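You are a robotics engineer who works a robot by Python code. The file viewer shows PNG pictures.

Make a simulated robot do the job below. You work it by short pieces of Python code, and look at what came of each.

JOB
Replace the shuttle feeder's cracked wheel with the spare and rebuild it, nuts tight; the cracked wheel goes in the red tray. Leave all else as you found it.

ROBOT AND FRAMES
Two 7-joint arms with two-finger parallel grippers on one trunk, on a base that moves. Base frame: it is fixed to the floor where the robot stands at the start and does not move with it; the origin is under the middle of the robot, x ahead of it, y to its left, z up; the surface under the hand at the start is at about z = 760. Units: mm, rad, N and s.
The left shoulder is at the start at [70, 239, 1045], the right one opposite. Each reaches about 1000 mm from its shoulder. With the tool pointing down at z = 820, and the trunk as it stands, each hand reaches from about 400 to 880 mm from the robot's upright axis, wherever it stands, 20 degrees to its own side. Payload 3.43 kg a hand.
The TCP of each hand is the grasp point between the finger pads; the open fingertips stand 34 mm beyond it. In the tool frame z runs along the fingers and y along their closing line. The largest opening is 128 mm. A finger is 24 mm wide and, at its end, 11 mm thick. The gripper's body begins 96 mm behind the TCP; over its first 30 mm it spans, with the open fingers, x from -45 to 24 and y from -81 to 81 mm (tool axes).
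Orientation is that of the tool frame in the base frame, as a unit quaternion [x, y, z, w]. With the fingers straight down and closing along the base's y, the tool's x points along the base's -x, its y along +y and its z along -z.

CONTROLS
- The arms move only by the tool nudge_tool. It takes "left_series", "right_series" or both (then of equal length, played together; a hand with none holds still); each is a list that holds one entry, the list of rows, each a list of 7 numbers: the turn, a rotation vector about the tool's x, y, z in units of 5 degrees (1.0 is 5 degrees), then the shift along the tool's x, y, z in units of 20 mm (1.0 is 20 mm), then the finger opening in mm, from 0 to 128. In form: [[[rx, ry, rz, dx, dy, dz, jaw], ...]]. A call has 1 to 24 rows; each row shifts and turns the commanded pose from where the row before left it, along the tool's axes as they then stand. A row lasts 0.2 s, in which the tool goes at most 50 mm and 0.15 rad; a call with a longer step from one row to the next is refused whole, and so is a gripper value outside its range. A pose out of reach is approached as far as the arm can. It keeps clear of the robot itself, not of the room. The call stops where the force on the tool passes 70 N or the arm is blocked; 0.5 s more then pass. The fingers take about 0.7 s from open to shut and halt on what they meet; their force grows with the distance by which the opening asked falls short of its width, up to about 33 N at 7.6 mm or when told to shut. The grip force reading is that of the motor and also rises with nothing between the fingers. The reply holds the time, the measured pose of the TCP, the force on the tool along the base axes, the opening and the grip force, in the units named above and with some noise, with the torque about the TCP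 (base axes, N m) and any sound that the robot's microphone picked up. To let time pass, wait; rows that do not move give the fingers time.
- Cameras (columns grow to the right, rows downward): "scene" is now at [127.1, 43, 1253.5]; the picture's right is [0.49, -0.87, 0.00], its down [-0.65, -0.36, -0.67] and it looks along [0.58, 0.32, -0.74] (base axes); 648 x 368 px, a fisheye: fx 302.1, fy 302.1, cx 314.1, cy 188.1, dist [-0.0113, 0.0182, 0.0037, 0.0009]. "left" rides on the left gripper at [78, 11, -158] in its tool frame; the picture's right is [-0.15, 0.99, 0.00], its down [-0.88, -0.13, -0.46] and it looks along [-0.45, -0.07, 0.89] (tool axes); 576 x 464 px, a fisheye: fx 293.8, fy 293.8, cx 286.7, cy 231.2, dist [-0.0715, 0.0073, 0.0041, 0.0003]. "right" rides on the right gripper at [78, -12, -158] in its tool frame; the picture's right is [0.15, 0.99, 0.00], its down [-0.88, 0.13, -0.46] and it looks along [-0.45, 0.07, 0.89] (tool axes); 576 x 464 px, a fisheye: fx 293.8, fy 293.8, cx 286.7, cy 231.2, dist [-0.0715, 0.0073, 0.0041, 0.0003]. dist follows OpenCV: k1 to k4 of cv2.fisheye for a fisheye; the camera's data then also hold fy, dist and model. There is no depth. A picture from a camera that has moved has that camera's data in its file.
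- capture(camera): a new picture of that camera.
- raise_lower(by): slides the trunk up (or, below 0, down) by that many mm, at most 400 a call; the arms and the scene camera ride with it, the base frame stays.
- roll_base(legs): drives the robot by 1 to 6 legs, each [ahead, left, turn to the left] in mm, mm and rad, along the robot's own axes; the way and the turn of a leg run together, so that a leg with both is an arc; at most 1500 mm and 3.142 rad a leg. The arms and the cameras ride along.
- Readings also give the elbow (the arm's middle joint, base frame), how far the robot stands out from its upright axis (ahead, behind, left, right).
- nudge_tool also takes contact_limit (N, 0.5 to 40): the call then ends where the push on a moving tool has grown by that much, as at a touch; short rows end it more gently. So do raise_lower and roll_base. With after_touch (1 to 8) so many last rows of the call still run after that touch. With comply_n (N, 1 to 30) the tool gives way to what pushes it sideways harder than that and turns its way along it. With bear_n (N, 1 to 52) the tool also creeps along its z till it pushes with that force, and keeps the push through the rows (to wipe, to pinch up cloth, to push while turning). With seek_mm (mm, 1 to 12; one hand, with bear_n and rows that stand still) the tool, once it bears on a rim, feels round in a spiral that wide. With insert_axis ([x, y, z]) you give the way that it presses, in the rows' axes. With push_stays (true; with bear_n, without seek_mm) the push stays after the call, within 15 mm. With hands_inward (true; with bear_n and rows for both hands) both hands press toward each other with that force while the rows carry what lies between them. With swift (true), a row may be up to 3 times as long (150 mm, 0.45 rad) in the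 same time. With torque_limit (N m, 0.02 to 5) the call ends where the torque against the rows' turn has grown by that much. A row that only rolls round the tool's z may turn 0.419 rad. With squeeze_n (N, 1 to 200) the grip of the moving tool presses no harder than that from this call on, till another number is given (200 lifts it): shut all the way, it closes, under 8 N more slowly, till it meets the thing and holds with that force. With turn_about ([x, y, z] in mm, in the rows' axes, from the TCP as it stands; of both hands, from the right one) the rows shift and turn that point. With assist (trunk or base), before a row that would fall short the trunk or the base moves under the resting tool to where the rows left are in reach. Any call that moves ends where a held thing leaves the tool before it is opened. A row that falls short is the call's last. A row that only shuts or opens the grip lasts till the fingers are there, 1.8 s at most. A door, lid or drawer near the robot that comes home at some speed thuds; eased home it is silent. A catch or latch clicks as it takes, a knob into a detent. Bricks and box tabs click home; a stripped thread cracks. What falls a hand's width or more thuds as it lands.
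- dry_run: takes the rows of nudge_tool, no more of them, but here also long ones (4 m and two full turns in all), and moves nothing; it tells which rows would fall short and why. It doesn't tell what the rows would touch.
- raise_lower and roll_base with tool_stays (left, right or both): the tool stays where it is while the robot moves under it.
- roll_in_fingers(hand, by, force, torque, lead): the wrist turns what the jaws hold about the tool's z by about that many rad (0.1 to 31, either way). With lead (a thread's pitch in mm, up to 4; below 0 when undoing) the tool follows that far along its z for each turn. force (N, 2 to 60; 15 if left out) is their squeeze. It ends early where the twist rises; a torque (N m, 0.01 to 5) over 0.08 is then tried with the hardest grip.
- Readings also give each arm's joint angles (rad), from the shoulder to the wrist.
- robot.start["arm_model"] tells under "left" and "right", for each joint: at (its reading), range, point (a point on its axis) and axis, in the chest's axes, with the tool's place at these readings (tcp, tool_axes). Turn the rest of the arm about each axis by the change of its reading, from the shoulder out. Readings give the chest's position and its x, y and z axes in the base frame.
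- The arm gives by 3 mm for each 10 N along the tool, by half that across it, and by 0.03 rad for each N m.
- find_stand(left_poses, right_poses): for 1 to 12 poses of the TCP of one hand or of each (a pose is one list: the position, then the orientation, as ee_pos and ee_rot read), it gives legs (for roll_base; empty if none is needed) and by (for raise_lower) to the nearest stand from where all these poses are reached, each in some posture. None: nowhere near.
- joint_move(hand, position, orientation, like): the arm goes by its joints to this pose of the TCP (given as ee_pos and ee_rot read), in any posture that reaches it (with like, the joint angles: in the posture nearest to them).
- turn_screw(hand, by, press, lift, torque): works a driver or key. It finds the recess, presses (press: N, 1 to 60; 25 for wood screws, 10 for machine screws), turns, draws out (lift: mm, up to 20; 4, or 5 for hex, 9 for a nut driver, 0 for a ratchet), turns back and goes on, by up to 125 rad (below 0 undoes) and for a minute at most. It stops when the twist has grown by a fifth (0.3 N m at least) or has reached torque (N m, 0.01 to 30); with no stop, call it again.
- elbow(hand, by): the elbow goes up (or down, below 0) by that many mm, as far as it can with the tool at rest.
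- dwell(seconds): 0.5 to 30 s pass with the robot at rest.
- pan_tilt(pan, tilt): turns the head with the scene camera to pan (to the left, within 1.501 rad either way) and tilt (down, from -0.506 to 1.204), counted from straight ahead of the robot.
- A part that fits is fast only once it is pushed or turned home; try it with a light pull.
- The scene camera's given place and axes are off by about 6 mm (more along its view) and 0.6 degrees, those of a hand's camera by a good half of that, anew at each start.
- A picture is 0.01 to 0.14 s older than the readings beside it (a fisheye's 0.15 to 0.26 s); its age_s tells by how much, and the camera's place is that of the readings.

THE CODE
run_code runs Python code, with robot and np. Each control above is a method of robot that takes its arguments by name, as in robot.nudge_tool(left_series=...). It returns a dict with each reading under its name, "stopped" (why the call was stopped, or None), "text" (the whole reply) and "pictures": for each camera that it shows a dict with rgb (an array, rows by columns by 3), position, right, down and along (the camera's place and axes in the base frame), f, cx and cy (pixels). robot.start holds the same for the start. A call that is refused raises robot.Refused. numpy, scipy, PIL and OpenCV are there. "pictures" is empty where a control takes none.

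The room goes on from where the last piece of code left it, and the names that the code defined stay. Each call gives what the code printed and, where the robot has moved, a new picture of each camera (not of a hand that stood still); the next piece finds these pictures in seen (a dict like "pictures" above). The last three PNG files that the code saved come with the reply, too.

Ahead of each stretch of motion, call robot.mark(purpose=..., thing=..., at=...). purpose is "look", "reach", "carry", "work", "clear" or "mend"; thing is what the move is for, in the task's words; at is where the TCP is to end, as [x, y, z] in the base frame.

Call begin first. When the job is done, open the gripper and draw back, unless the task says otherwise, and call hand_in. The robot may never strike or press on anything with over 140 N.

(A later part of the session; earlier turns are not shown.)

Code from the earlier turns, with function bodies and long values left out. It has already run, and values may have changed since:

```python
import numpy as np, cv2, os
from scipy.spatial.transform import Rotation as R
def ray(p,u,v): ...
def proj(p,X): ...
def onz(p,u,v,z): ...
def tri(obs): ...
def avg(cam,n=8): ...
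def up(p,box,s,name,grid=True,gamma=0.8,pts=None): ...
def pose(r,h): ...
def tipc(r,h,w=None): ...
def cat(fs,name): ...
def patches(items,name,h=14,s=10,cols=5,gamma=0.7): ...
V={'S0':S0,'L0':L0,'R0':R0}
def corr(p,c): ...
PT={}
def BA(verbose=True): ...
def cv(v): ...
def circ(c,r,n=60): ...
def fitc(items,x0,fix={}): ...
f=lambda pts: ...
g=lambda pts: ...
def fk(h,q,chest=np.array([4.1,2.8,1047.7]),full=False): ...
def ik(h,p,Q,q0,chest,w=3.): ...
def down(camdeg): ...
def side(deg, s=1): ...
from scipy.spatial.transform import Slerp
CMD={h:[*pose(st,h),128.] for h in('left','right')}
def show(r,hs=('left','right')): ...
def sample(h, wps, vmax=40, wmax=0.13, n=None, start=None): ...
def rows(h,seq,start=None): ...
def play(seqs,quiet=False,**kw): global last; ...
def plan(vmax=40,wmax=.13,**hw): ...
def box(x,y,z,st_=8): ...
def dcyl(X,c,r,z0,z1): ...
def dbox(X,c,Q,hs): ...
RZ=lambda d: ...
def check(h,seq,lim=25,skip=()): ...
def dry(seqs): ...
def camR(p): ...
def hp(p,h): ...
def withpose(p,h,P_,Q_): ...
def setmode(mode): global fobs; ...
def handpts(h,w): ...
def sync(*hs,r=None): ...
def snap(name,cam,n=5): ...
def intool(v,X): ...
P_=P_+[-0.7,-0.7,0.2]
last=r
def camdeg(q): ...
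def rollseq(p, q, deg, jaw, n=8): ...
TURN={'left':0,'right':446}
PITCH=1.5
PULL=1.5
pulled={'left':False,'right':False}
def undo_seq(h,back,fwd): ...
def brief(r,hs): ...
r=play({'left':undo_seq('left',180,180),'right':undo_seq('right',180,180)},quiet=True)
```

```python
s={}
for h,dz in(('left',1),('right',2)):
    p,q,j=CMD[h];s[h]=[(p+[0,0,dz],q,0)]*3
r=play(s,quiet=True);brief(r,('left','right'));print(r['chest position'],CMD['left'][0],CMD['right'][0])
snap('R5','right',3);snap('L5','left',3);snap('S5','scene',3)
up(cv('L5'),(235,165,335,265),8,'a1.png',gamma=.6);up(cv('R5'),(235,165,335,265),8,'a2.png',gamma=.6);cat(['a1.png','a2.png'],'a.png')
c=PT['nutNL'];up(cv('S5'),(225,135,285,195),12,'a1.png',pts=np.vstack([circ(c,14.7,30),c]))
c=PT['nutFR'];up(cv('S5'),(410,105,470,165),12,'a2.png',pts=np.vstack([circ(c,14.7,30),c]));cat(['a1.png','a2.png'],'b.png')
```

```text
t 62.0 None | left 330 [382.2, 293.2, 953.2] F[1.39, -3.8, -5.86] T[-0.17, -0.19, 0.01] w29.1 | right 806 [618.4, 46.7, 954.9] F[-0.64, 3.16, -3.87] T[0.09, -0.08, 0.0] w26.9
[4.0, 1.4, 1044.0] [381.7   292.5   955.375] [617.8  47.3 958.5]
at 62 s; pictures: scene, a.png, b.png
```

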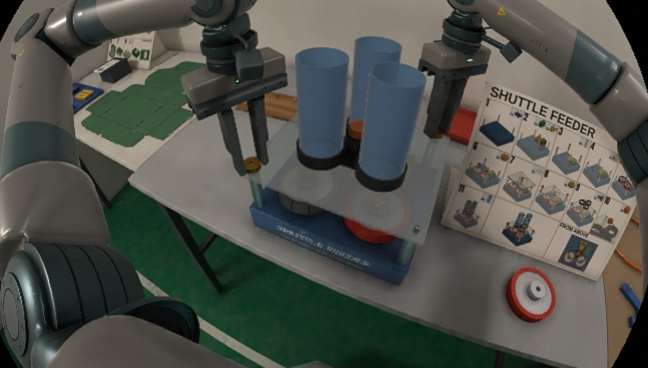

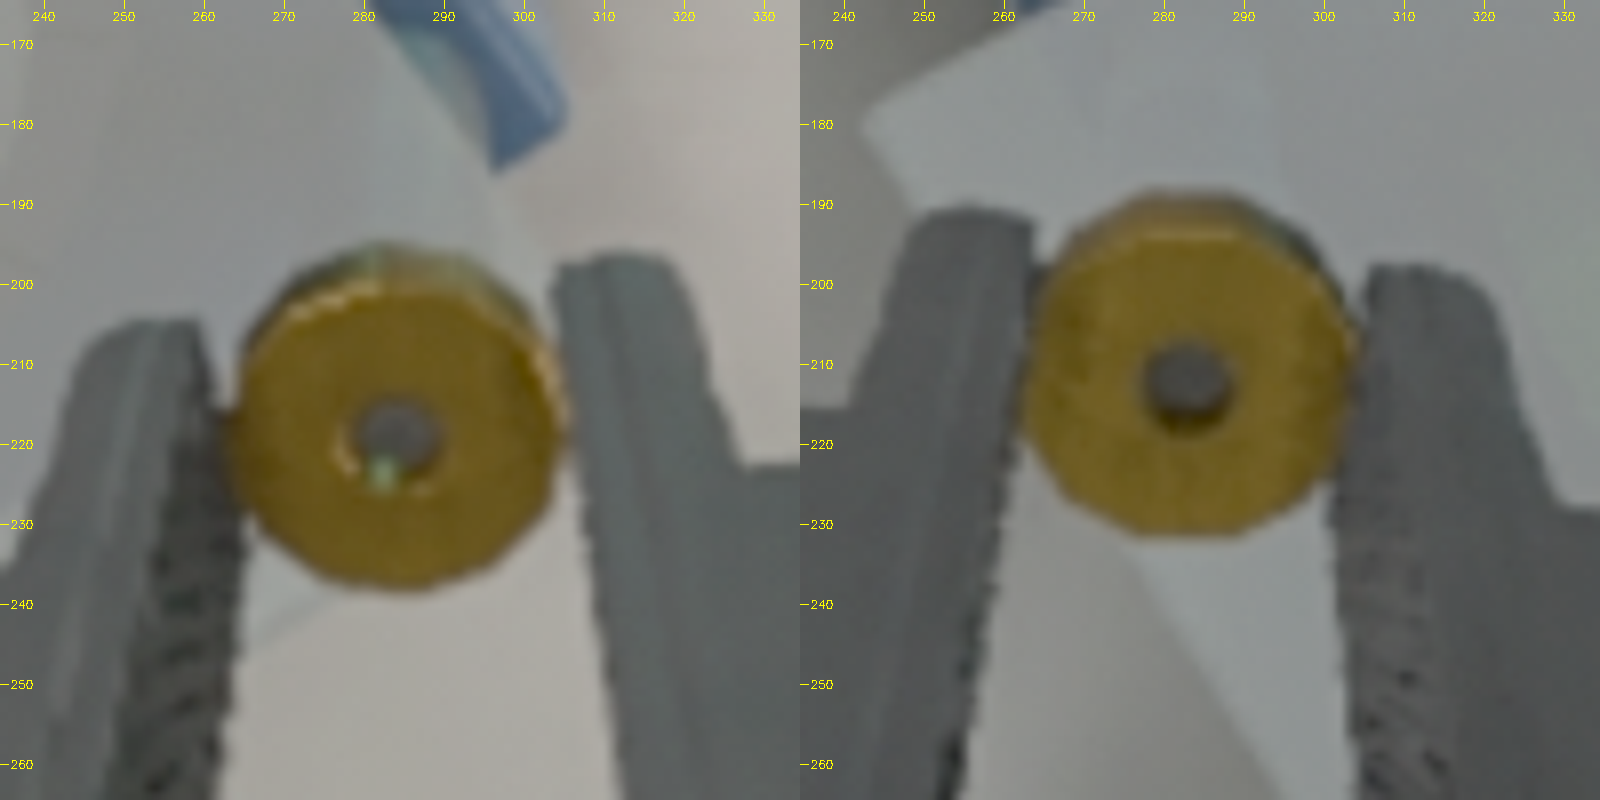

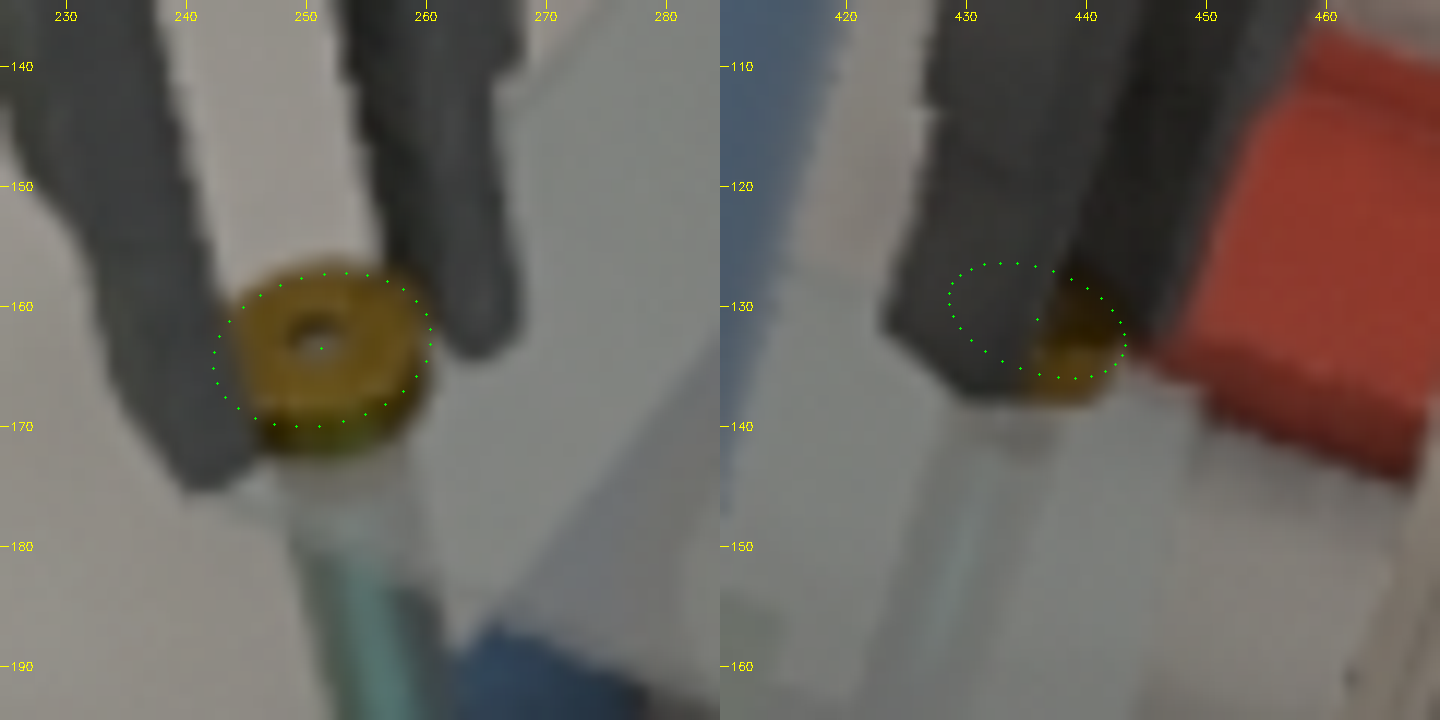

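```python
PULLS={'left':2.5,'right':3.5};PITCH=1.0
def undo_seq(h,back,fwd,op=40):
    p,q,j=CMD[h];s=[]
    if back:
        s.append((p,q,op))
        if pulled[h]: p=p-[0,0,PULLS[h]]
        s+=rollseq(p,q,-back,op);q=s[-1][1]
    s.append((p,q,0))
    s+=rollseq(p,q,fwd,0);q=s[-1][1]
    p=p+[0,0,PULLS[h]+PITCH*fwd/360];s+=[(p,q,0)]*3
    pulled[h]=True;TURN[h]+=fwd
    return s
def fz(r,h): return r.get(h+'_mean force',r[h+'_ft_force'])[2]
for k in range(3):
    r=play({h:undo_seq(h,180,180) for h in('left','right')},quiet=True);brief(r,('left','right'))
    if r['stopped'] or max(fz(r,'left'),fz(r,'right'))>-2: break
snap('R6','right',3);snap('L6','left',3);snap('S6','scene',3)
up(cv('L6'),(235,165,335,265),8,'a1.png',gamma=.6);up(cv('R6'),(235,165,335,265),8,'a2.png',gamma=.6);cat(['a1.png','a2.png'],'a.png')
c=PT['nutNL'];up(cv('S6'),(225,135,285,195),12,'a1.png',pts=np.vstack([circ(c,14.7,30),c]))
c=PT['nutFR'];up(cv('S6'),(410,105,470,165),12,'a2.png',pts=np.vstack([circ(c,14.7,30),c]));cat(['a1.png','a2.png'],'b.png')
```

```text
Traceback (most recent call last):
  File "code22", line 16, in <module>
    r=play({h:undo_seq(h,180,180) for h in('left','right')},quiet=True);brief(r,('left','right'))
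  File "code9", line 43, in play
    r=robot.nudge_tool(**{h+'_series':[rows(h,s[i:i+24])] for h,s in seqs.items()},**kw);last=r
Refused: row 2 steps farther than a row can; nothing moved
at 62 s; pictures: scene
```

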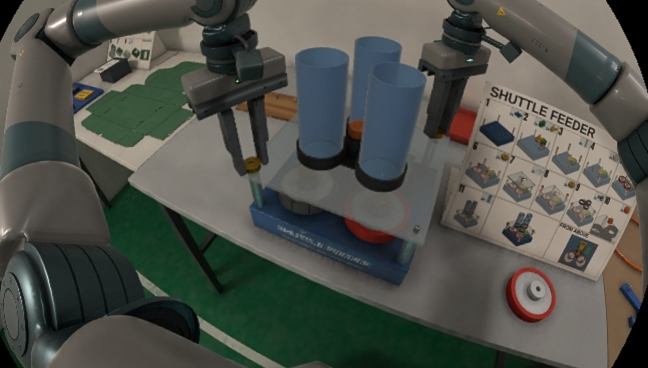

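```python
TURN['left']-=180;TURN['right']-=180
def undo_seq(h,back,fwd,op=40):
    p,q,j=CMD[h];s=[]
    if back:
        if pulled[h]: p=p-[0,0,PULLS[h]]
        s.append((p,q,0));s.append((p,q,op))
        s+=rollseq(p,q,-back,op);q=s[-1][1]
    s.append((p,q,0))
    s+=rollseq(p,q,fwd,0);q=s[-1][1]
    p=p+[0,0,PULLS[h]+PITCH*fwd/360];s+=[(p,q,0)]*3
    pulled[h]=True;TURN[h]+=fwd
    return s
for k in range(3):
    r=play({h:undo_seq(h,180,180) for h in('left','right')},quiet=True);brief(r,('left','right'))
    if r['stopped'] or max(fz(r,'left'),fz(r,'right'))>-2: break
snap('R6','right',3);snap('L6','left',3);snap('S6','scene',3)
up(cv('L6'),(235,165,335,265),8,'a1.png',gamma=.6);up(cv('R6'),(235,165,335,265),8,'a2.png',gamma=.6);cat(['a1.png','a2.png'],'a.png')
c=PT['nutNL'];up(cv('S6'),(225,135,285,195),12,'a1.png',pts=np.vstack([circ(c,14.7,30),c]))
c=PT['nutFR'];up(cv('S6'),(410,105,470,165),12,'a2.png',pts=np.vstack([circ(c,14.7,30),c]));cat(['a1.png','a2.png'],'b.png')
```

```text
t 67.3 None | left 510 [382.1, 292.9, 953.0] F[2.54, -2.18, -6.91] T[-0.04, -0.16, -0.04] w29.1 | right 986 [618.6, 46.9, 955.1] F[-2.31, 2.61, -5.76] T[0.06, -0.07, -0.01] w26.9
t 72.9 None | left 690 [381.5, 292.6, 953.6] F[2.35, -3.78, -5.43] T[-0.17, -0.21, -0.01] w29.1 | right 1166 [617.0, 47.9, 955.5] F[-0.67, 3.65, -7.18] T[0.06, -0.1, -0.04] w26.9
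t 78.2 None | left 870 [381.6, 292.7, 953.1] F[1.83, -0.43, -5.11] T[-0.17, -0.22, -0.04] w29.1 | right 1346 [617.3, 45.8, 956.4] F[-3.6, 2.55, -4.59] T[-0.16, -0.09, -0.03] w26.9
at 78 s; pictures: scene, a.png, b.png
```

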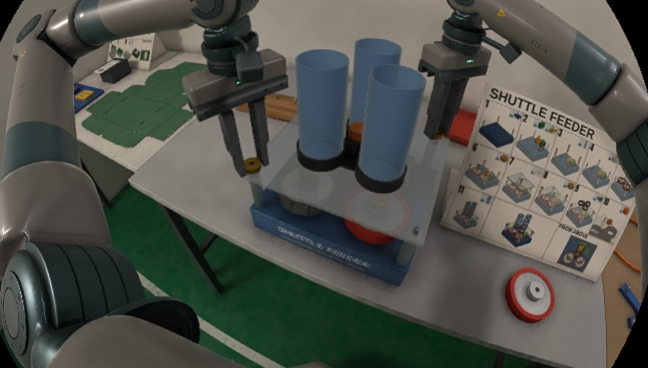

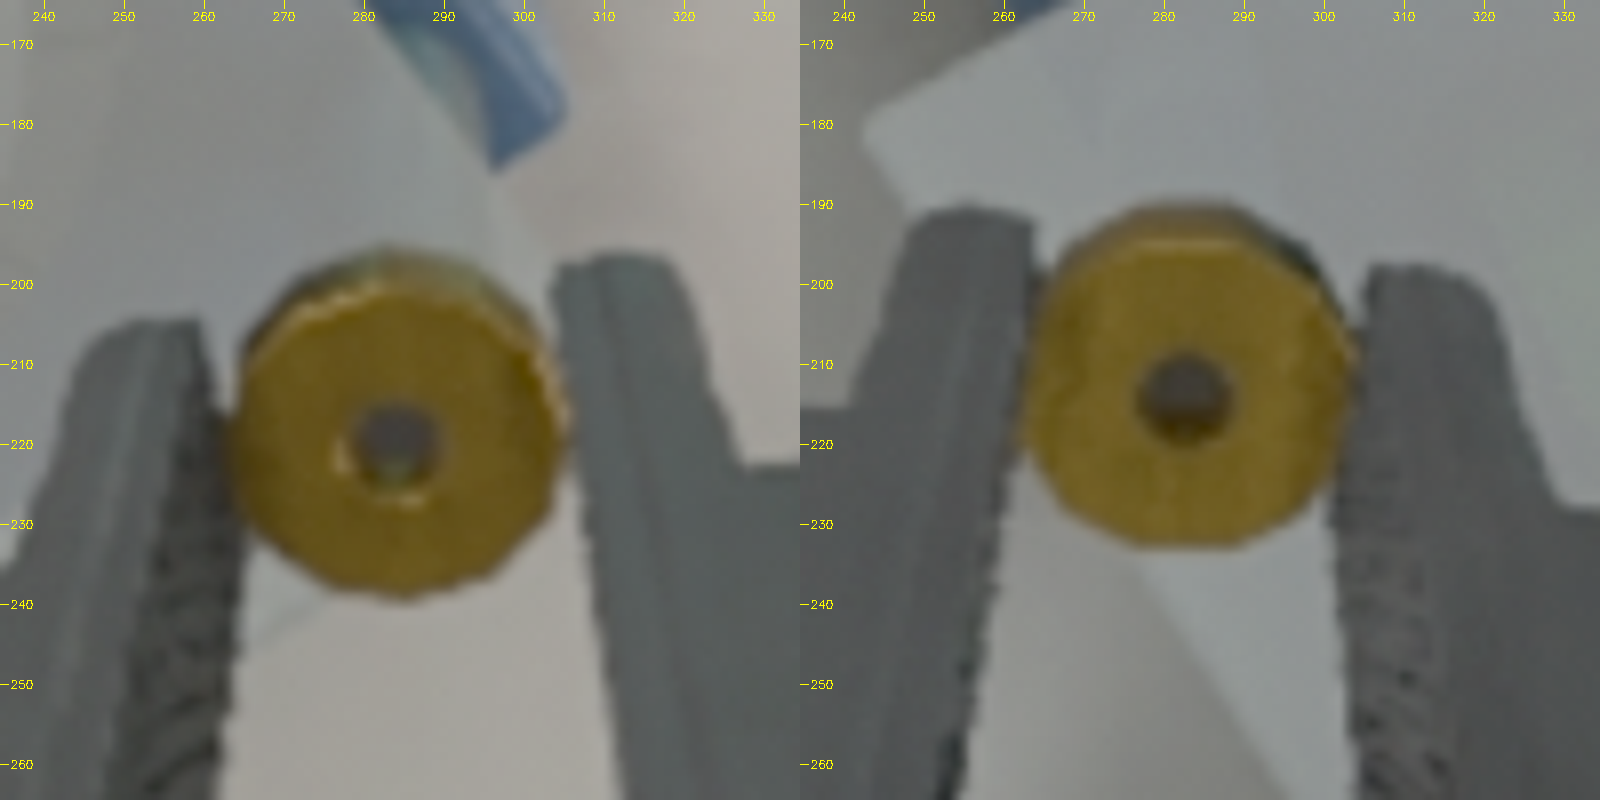

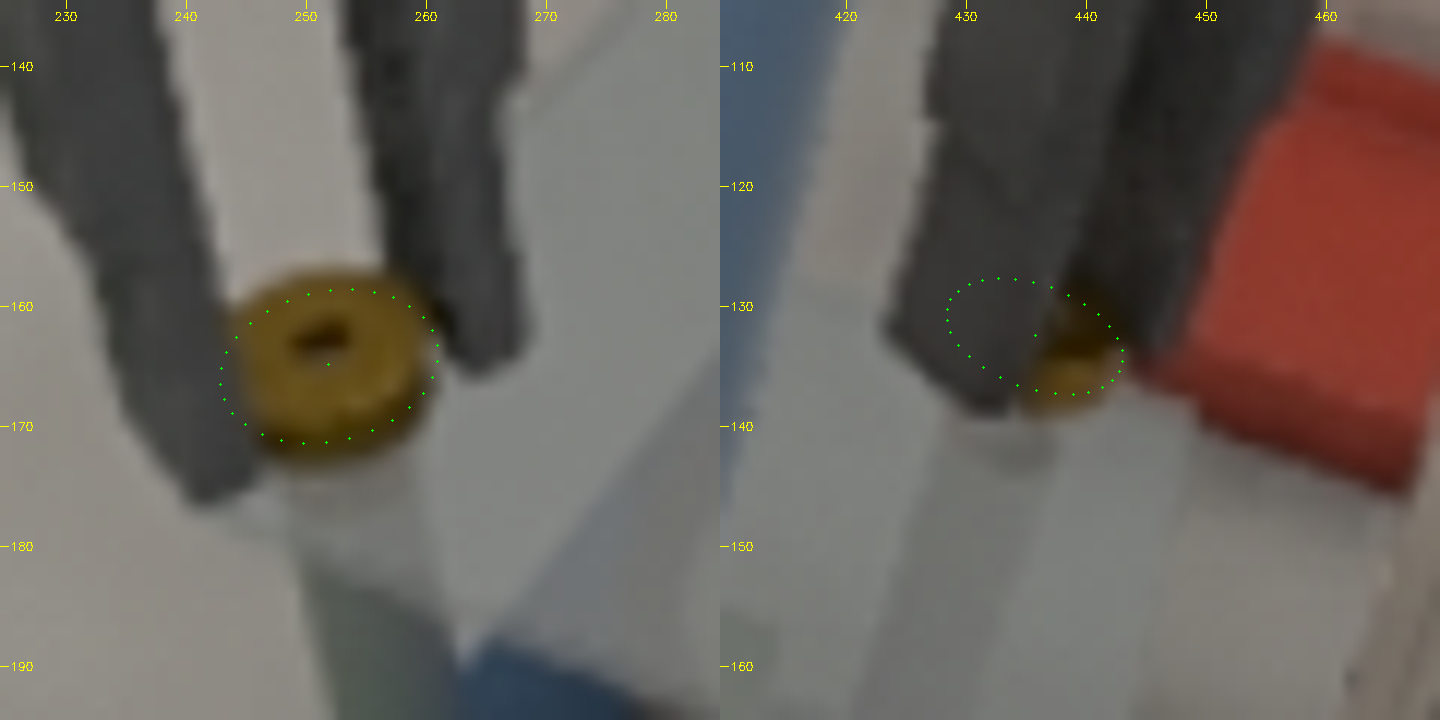

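```python
def look2():
    snap('R6','right',3);snap('L6','left',3);snap('S6','scene',3)
    up(cv('L6'),(235,165,335,265),6,'a1.png',gamma=.6);up(cv('R6'),(235,165,335,265),6,'a2.png',gamma=.6)
    c=PT['nutNL'];up(cv('S6'),(232,135,272,195),10,'a3.png',pts=np.vstack([circ(c,14.7,30),c]));cat(['a1.png','a2.png','a3.png'],'a.png')
for k in range(6):
    r=play({h:undo_seq(h,180,180) for h in('left','right')},quiet=True);brief(r,('left','right'))
    if r['stopped'] or max(fz(r,'left'),fz(r,'right'))>-2.2: break
look2()
```

```text
t 83.9 None | left 1050 [383.9, 293.0, 955.3] F[0.61, -2.7, -5.81] T[-0.15, -0.16, 0.01] w29.1 | right 1526 [618.5, 47.0, 961.3] F[-0.25, -0.17, -0.65] T[-0.01, 0.02, 0.0] w26.9
at 84 s; pictures: scene, right, a.png
```

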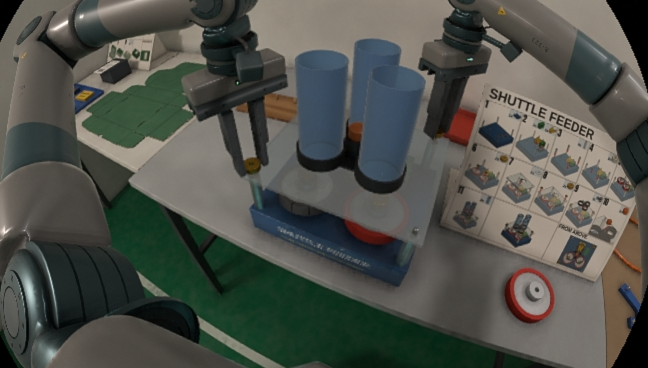

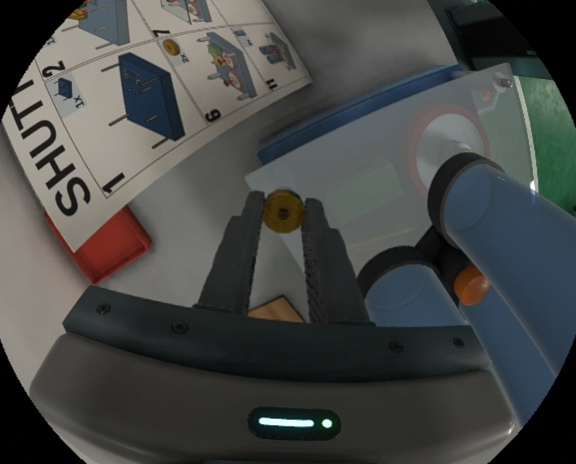

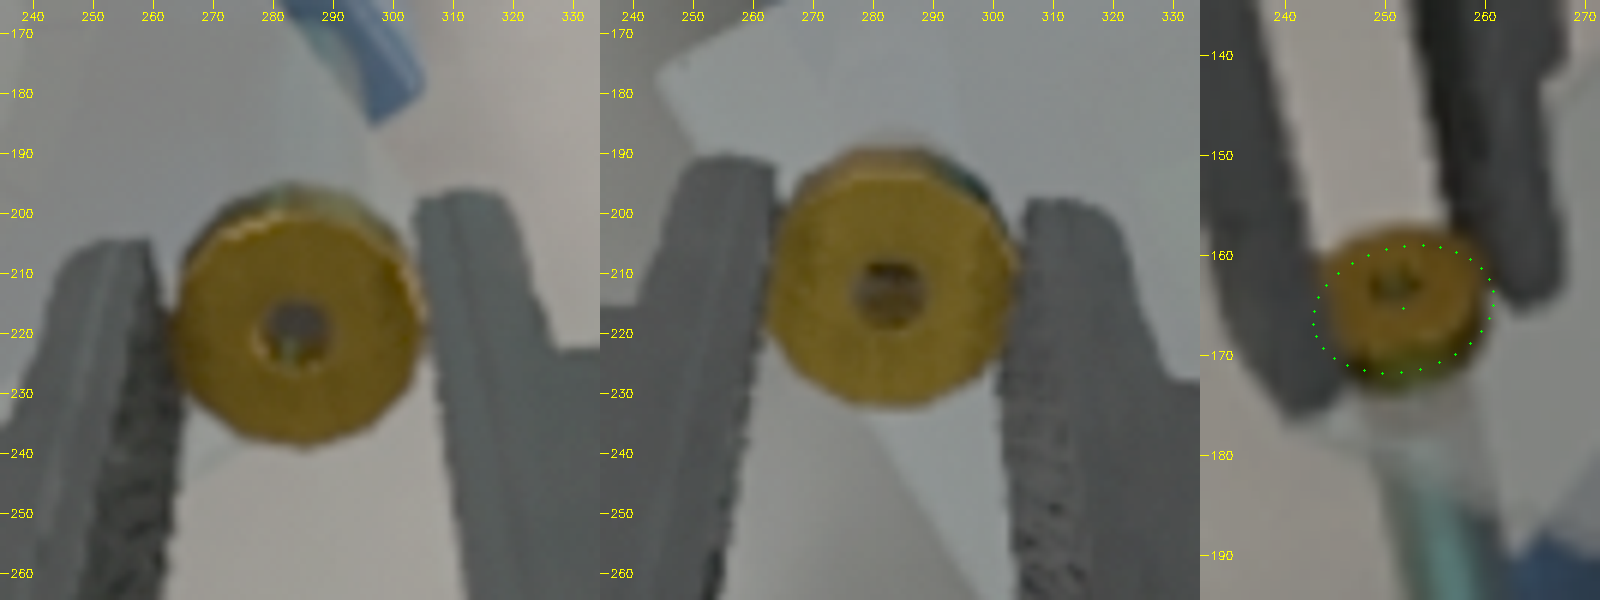

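```python
FREE={'right':(CMD['right'][0].copy(),CMD['right'][1],pose(r,'right'))}
robot.mark(purpose='work',thing='undo near deck nut',at=[382,292,958])
for k in range(5):
    r=play({'left':undo_seq('left',180,180)},quiet=True);brief(r,('left',))
    if r['stopped'] or fz(r,'left')>-2.2: break
FREE['left']=(CMD['left'][0].copy(),CMD['left'][1],pose(r,'left'))
look2();print(FREE['left'][0],FREE['right'][0]);show(r)
```

```text
t 89.1 None | left 1230 [381.6, 292.4, 954.7] F[2.71, -2.75, -3.89] T[-0.14, -0.21, 0.01] w29.0
t 94.2 None | left 1410 [381.9, 292.8, 955.1] F[2.59, -1.12, -2.71] T[0.07, -0.07, -0.06] w29.0
t 99.7 None | left 1590 [381.5, 293.6, 958.4] F[1.21, -0.58, -0.47] T[-0.03, -0.01, -0.03] w29.0
[381.7   292.5   958.875] [617.8  47.3 960.5]
t 99.7 stopped: None
  left [381.5 293.6 958.4] cam 244.8 z [-0.004 -0.005 -1.   ] F [0.5, -0.4, -0.9] T [-0.03, -0.01, -0.03] w 29.0 g 32.8 q [ 2.19  1.1  -1.77  2.41  2.02 -1.6   2.42] elb [258.1, 605.9, 1165.4]
  right [618.2  47.3 961.5] cam 235.3 z [-0.005  0.006 -1.   ] F [0.1, 0.0, -0.3] T [-0.02, -0.03, -0.02] w 26.9 g 33.0 q [ 1.74  0.13 -1.4   1.39 -1.44  1.78 -2.82] elb [492.9, -261.5, 1115.5]
  extra {"left joints allow a turn about the tool's z of": [5.585, -0.524]}
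at 100 s; pictures: scene, left, a.png
```

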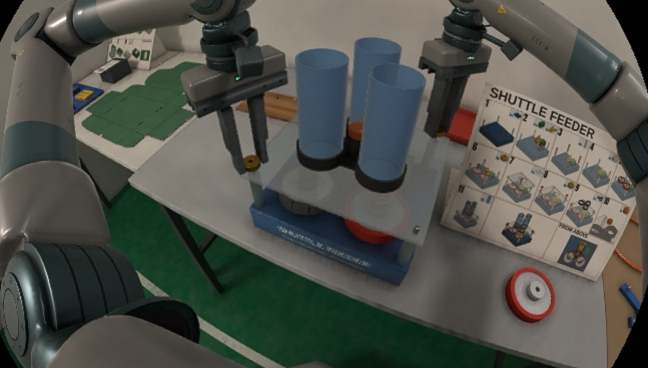

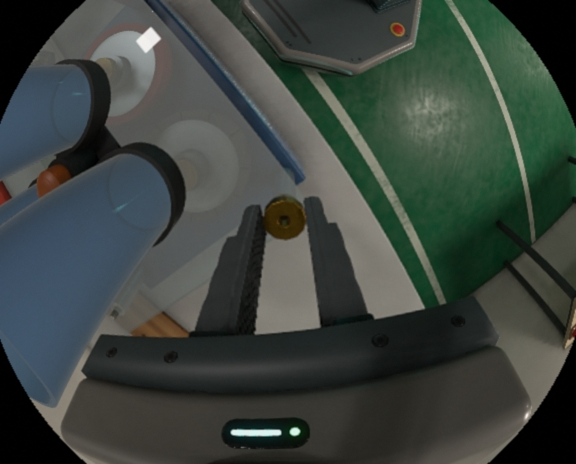

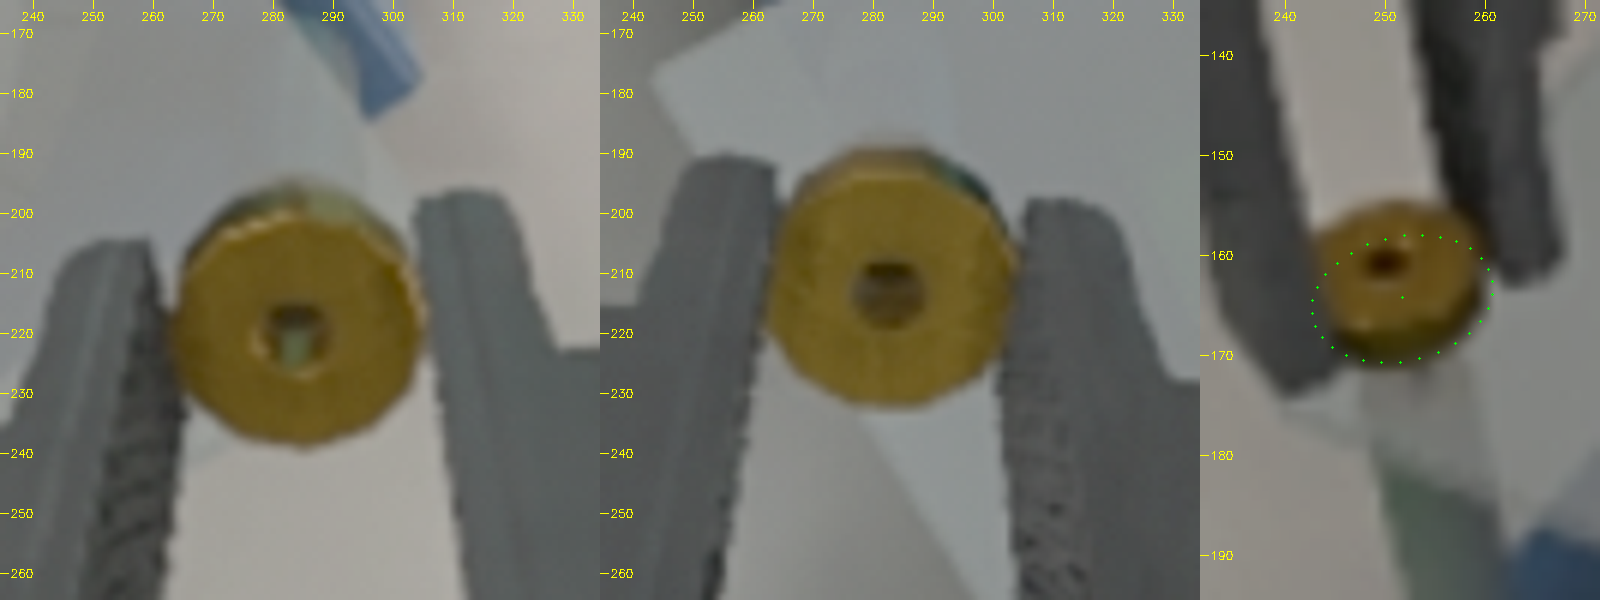

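```python
pl0={h:[(CMD[h][0]+[0,0,dz],CMD[h][1],0) for dz in(6,14,20)] for h in('left','right')}
robot.mark(purpose='carry',thing='the two deck nuts',at=[440,440,804])
r=play(pl0,contact_limit=8,quiet=True);brief(r,('left','right'))
assert not r['stopped']
pl=plan(left=[((400,375,975),down(222),0),((436,432,890),down(188),0),((440,440,822),down(180),0)],
        right=[((540,-40,982),down(222),0),((452,-86,900),down(205),0),((440,-90,822),down(200),0)])
for h in pl: check(h,pl[h])
dry(pl)
r=play(pl)
```

```text
t 101.2 None | left 1590 [381.2, 292.8, 977.5] F[0.4, -0.7, -0.6] T[-0.01, 0.02, 0.02] w29.0 | right 1526 [618.5, 47.9, 980.8] F[-0.6, 0.0, -0.8] T[0.02, -0.02, 0.01] w26.9
left 12 rows; near: {('body', 'tube0'): (22.2, 0), ('fing', 'table'): (23.0, 11)}
right 12 rows; near: {('fing', 'table'): (23.0, 11)}
every row is in reach
t 104.3 stopped: None
  left [439.7 441.1 821.5] cam 180.0 z [-0.008 -0.004 -1.   ] F [0.4, 0.5, -0.6] T [-0.01, 0.02, 0.0] w 29.0 g 32.7 q [ 1.86  1.39 -1.86  2.18  1.62 -1.54  0.78] elb [180.0, 654.5, 1065.5]
  right [440.4 -90.6 820.7] cam 200.0 z [ 0.005  0.005 -1.   ] F [0.2, 0.5, -0.4] T [-0.04, 0.0, -0.03] w 26.9 g 32.8 q [ 1.63  0.53 -1.61  2.26 -1.54  1.53 -1.77] elb [456.5, -429.3, 1062.7]
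  extra {"left joints allow a turn about the tool's z of": [3.665, -2.094], "right joints allow a turn about the tool's z of": [4.712, -1.222]}
at 104 s; pictures: scene, right, left
```

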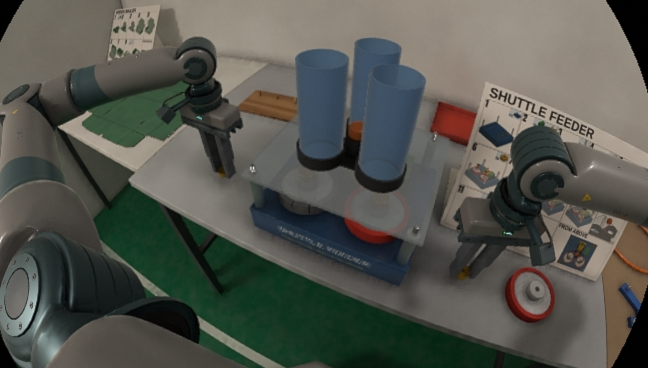

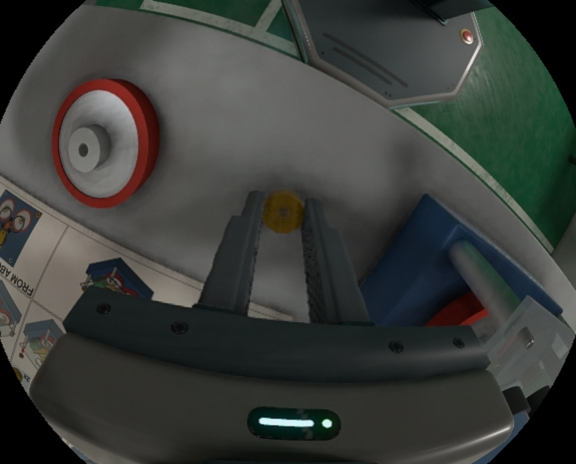

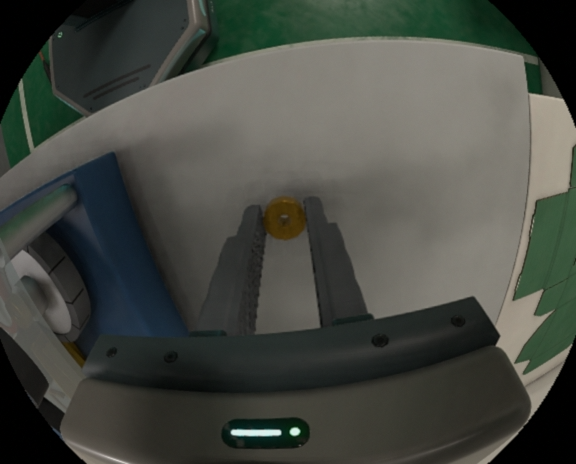

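```python
snap('L7','left');snap('R7','right');snap('S7','scene')
def lower(h,dz,step=3,lim=3,**kw):
    p,q,j=CMD[h];n=int(np.ceil(dz/step))
    return play({h:[(p-[0,0,dz*(i+1)/n],q,j) for i in range(n)]},contact_limit=lim,**kw)
r=play({h:[(CMD[h][0]-[0,0,dz],CMD[h][1],0) for dz in(4,8,11)] for h in('left','right')},contact_limit=3)
if not r['stopped']:
    r=lower('left',16,2);PARKL=pose(r,'left')
    r=lower('right',16,2);PARKR=pose(r,'right')
```

```text
t 105.8 stopped: None
  left [441.1 438.5 810.4] cam 180.0 z [-0.01  -0.004 -1.   ] F [-0.3, -0.2, -0.3] T [-0.05, 0.02, -0.04] w 29.0 g 32.7 q [ 1.84  1.38 -1.86  2.18  1.6  -1.52  0.79] elb [177.6, 655.1, 1064.6]
  right [438.9 -89.8 810. ] cam 200.0 z [ 0.004  0.003 -1.   ] F [-0.5, 0.1, -0.3] T [0.01, 0.01, 0.0] w 26.9 g 33.2 q [ 1.61  0.53 -1.62  2.26 -1.56  1.52 -1.76] elb [456.7, -428.6, 1055.2]
  extra {"left joints allow a turn about the tool's z of": [3.665, -2.094], "right joints allow a turn about the tool's z of": [4.712, -1.222]}
t 107.7 stopped: stopped in row 7 (left hand): the force on the tool changed by as much as was asked; the commanded pose now lies on the row's line, as far along as the tool got
  left [440.4 440.2 801.1] cam 180.0 z [-0.008 -0.004 -1.   ] F [0.8, -0.2, -1.1] T [-0.02, -0.03, 0.04] w 29.0 g 32.9 q [ 1.82  1.39 -1.87  2.18  1.58 -1.5   0.79] elb [175.7, 655.0, 1060.4]
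  extra {"left joints allow a turn about the tool's z of": [3.665, -2.094], 'stopped in row 7 (left hand)': "the force on the tool changed by as much as was asked; the commanded pose now lies on the row's line, as far along as the tool got"}
t 109.5 stopped: stopped in row 6 (right hand): the force on the tool changed by as much as was asked; the commanded pose now lies on the row's line, as far along as the tool got
  right [440.  -90.2 802.6] cam 200.0 z [ 0.002  0.002 -1.   ] F [0.0, -1.3, 1.2] T [-0.07, -0.02, 0.02] w 26.9 g 33.0 q [ 1.6   0.53 -1.63  2.26 -1.58  1.52 -1.76] elb [459.0, -429.3, 1051.8]
  extra {"right joints allow a turn about the tool's z of": [4.712, -1.222], 'stopped in row 6 (right hand)': "the force on the tool changed by as much as was asked; the commanded pose now lies on the row's line, as far along as the tool got"}
at 109 s; pictures: scene, right, left
```

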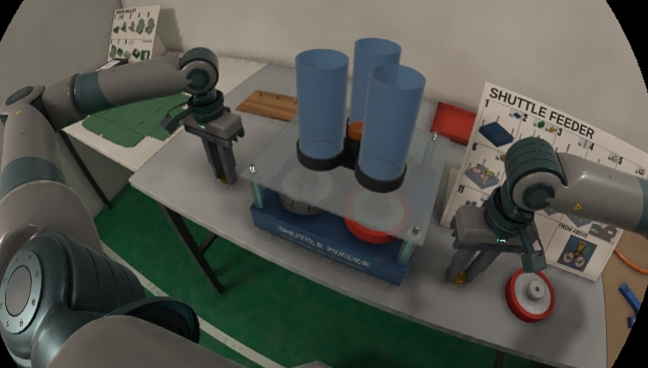

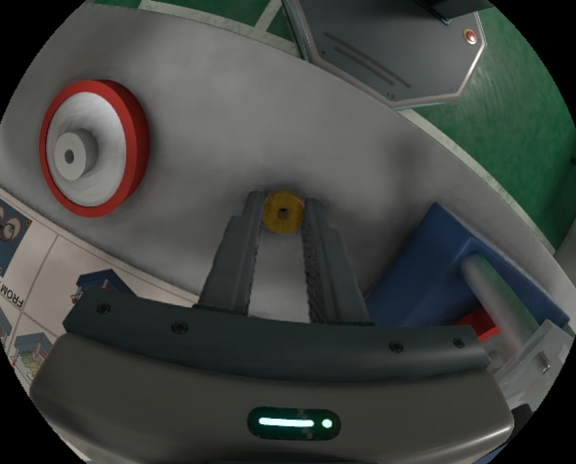

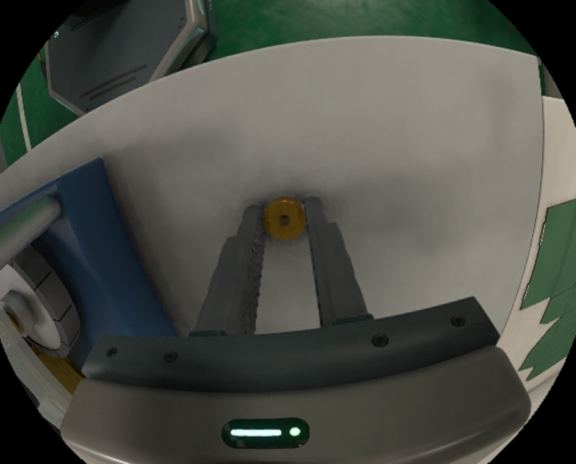

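```python
CMD['left']=[np.array([440,440,801.1]),down(180),0];CMD['right']=[np.array([440,-90,802.6]),down(200),0]
def play(seqs,quiet=False,**kw):
    global last
    n=len(next(iter(seqs.values())))
    for i in range(0,n,24):
        r=robot.nudge_tool(**{h+'_series':[rows(h,s[i:i+24])] for h,s in seqs.items()},**kw);last=r
        for h,s in seqs.items():
            seg=[tuple(CMD[h])]+list(s[i:i+24]);e=seg[-1]
            if r['stopped']:
                pm,qm=pose(r,h);best=None
                for a,b in zip(seg[:-1],seg[1:]):
                    sl=Slerp([0,1],R.concatenate([a[1],b[1]]))
                    for t in np.linspace(0,1,41):
                        P_=np.array(a[0])*(1-t)+np.array(b[0])*t;Q_=sl(t);c=np.sum((P_-pm)**2)+(100*(Q_.inv()*qm).magnitude())**2
                        if best is None or c<best[0]: best=(c,P_,Q_,b[2])
                e=best[1:]
            CMD[h]=[np.array(e[0],float),e[1],e[2]]
        if r['stopped']: break
    if not quiet: show(r,tuple(seqs))
    return r
def show(r,hs=('left','right')):
    print('t',r.get('t'),'stopped:',r['stopped'] and r['stopped'][:110],{k:v for k,v in r.items() if 'sound' in k or 'hear' in k or 'micro' in k})
    for h in hs:
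        p,q=pose(r,h);M=q.as_matrix()
        print(' ',h,p,'cmd',CMD[h][0].round(1),'cam',round(camdeg(q),1),'z',M[:,2].round(3),'F',r.get(h+'_mean force',r[h+'_ft_force']),'T',r[h+'_wrist_torque'],'w',r[h+'_gripper_width'],'g',r[h+'_finger_force'],'q',np.round(r[h+'_joint angles'],2),'elb',r[h+'_elbow'])
    known=('t','stopped','text','pictures','trunk travel left (down, up)','robot x, y, heading','stands out','chest position','chest axes','head pan, tilt')
    ex={k:v for k,v in r.items() if k not in known and not k.startswith(('left','right','stopped'))}
    if ex: print('  extra',ex)
snap('L8','left');snap('R8','right')
up(V['L7'],(0,140,160,400),5,'a1.png',gamma=.6);up(V['R7'],(416,180,576,440),5,'a2.png',gamma=.6);cat(['a1.png','a2.png'],'a.png')
up(V['L2'],(240,130,576,345),4.5,'b.png')
up(V['S7'],(230,110,460,300),6,'c.png')
```

```text
at 109 s; pictures: a.png, b.png, c.png
```

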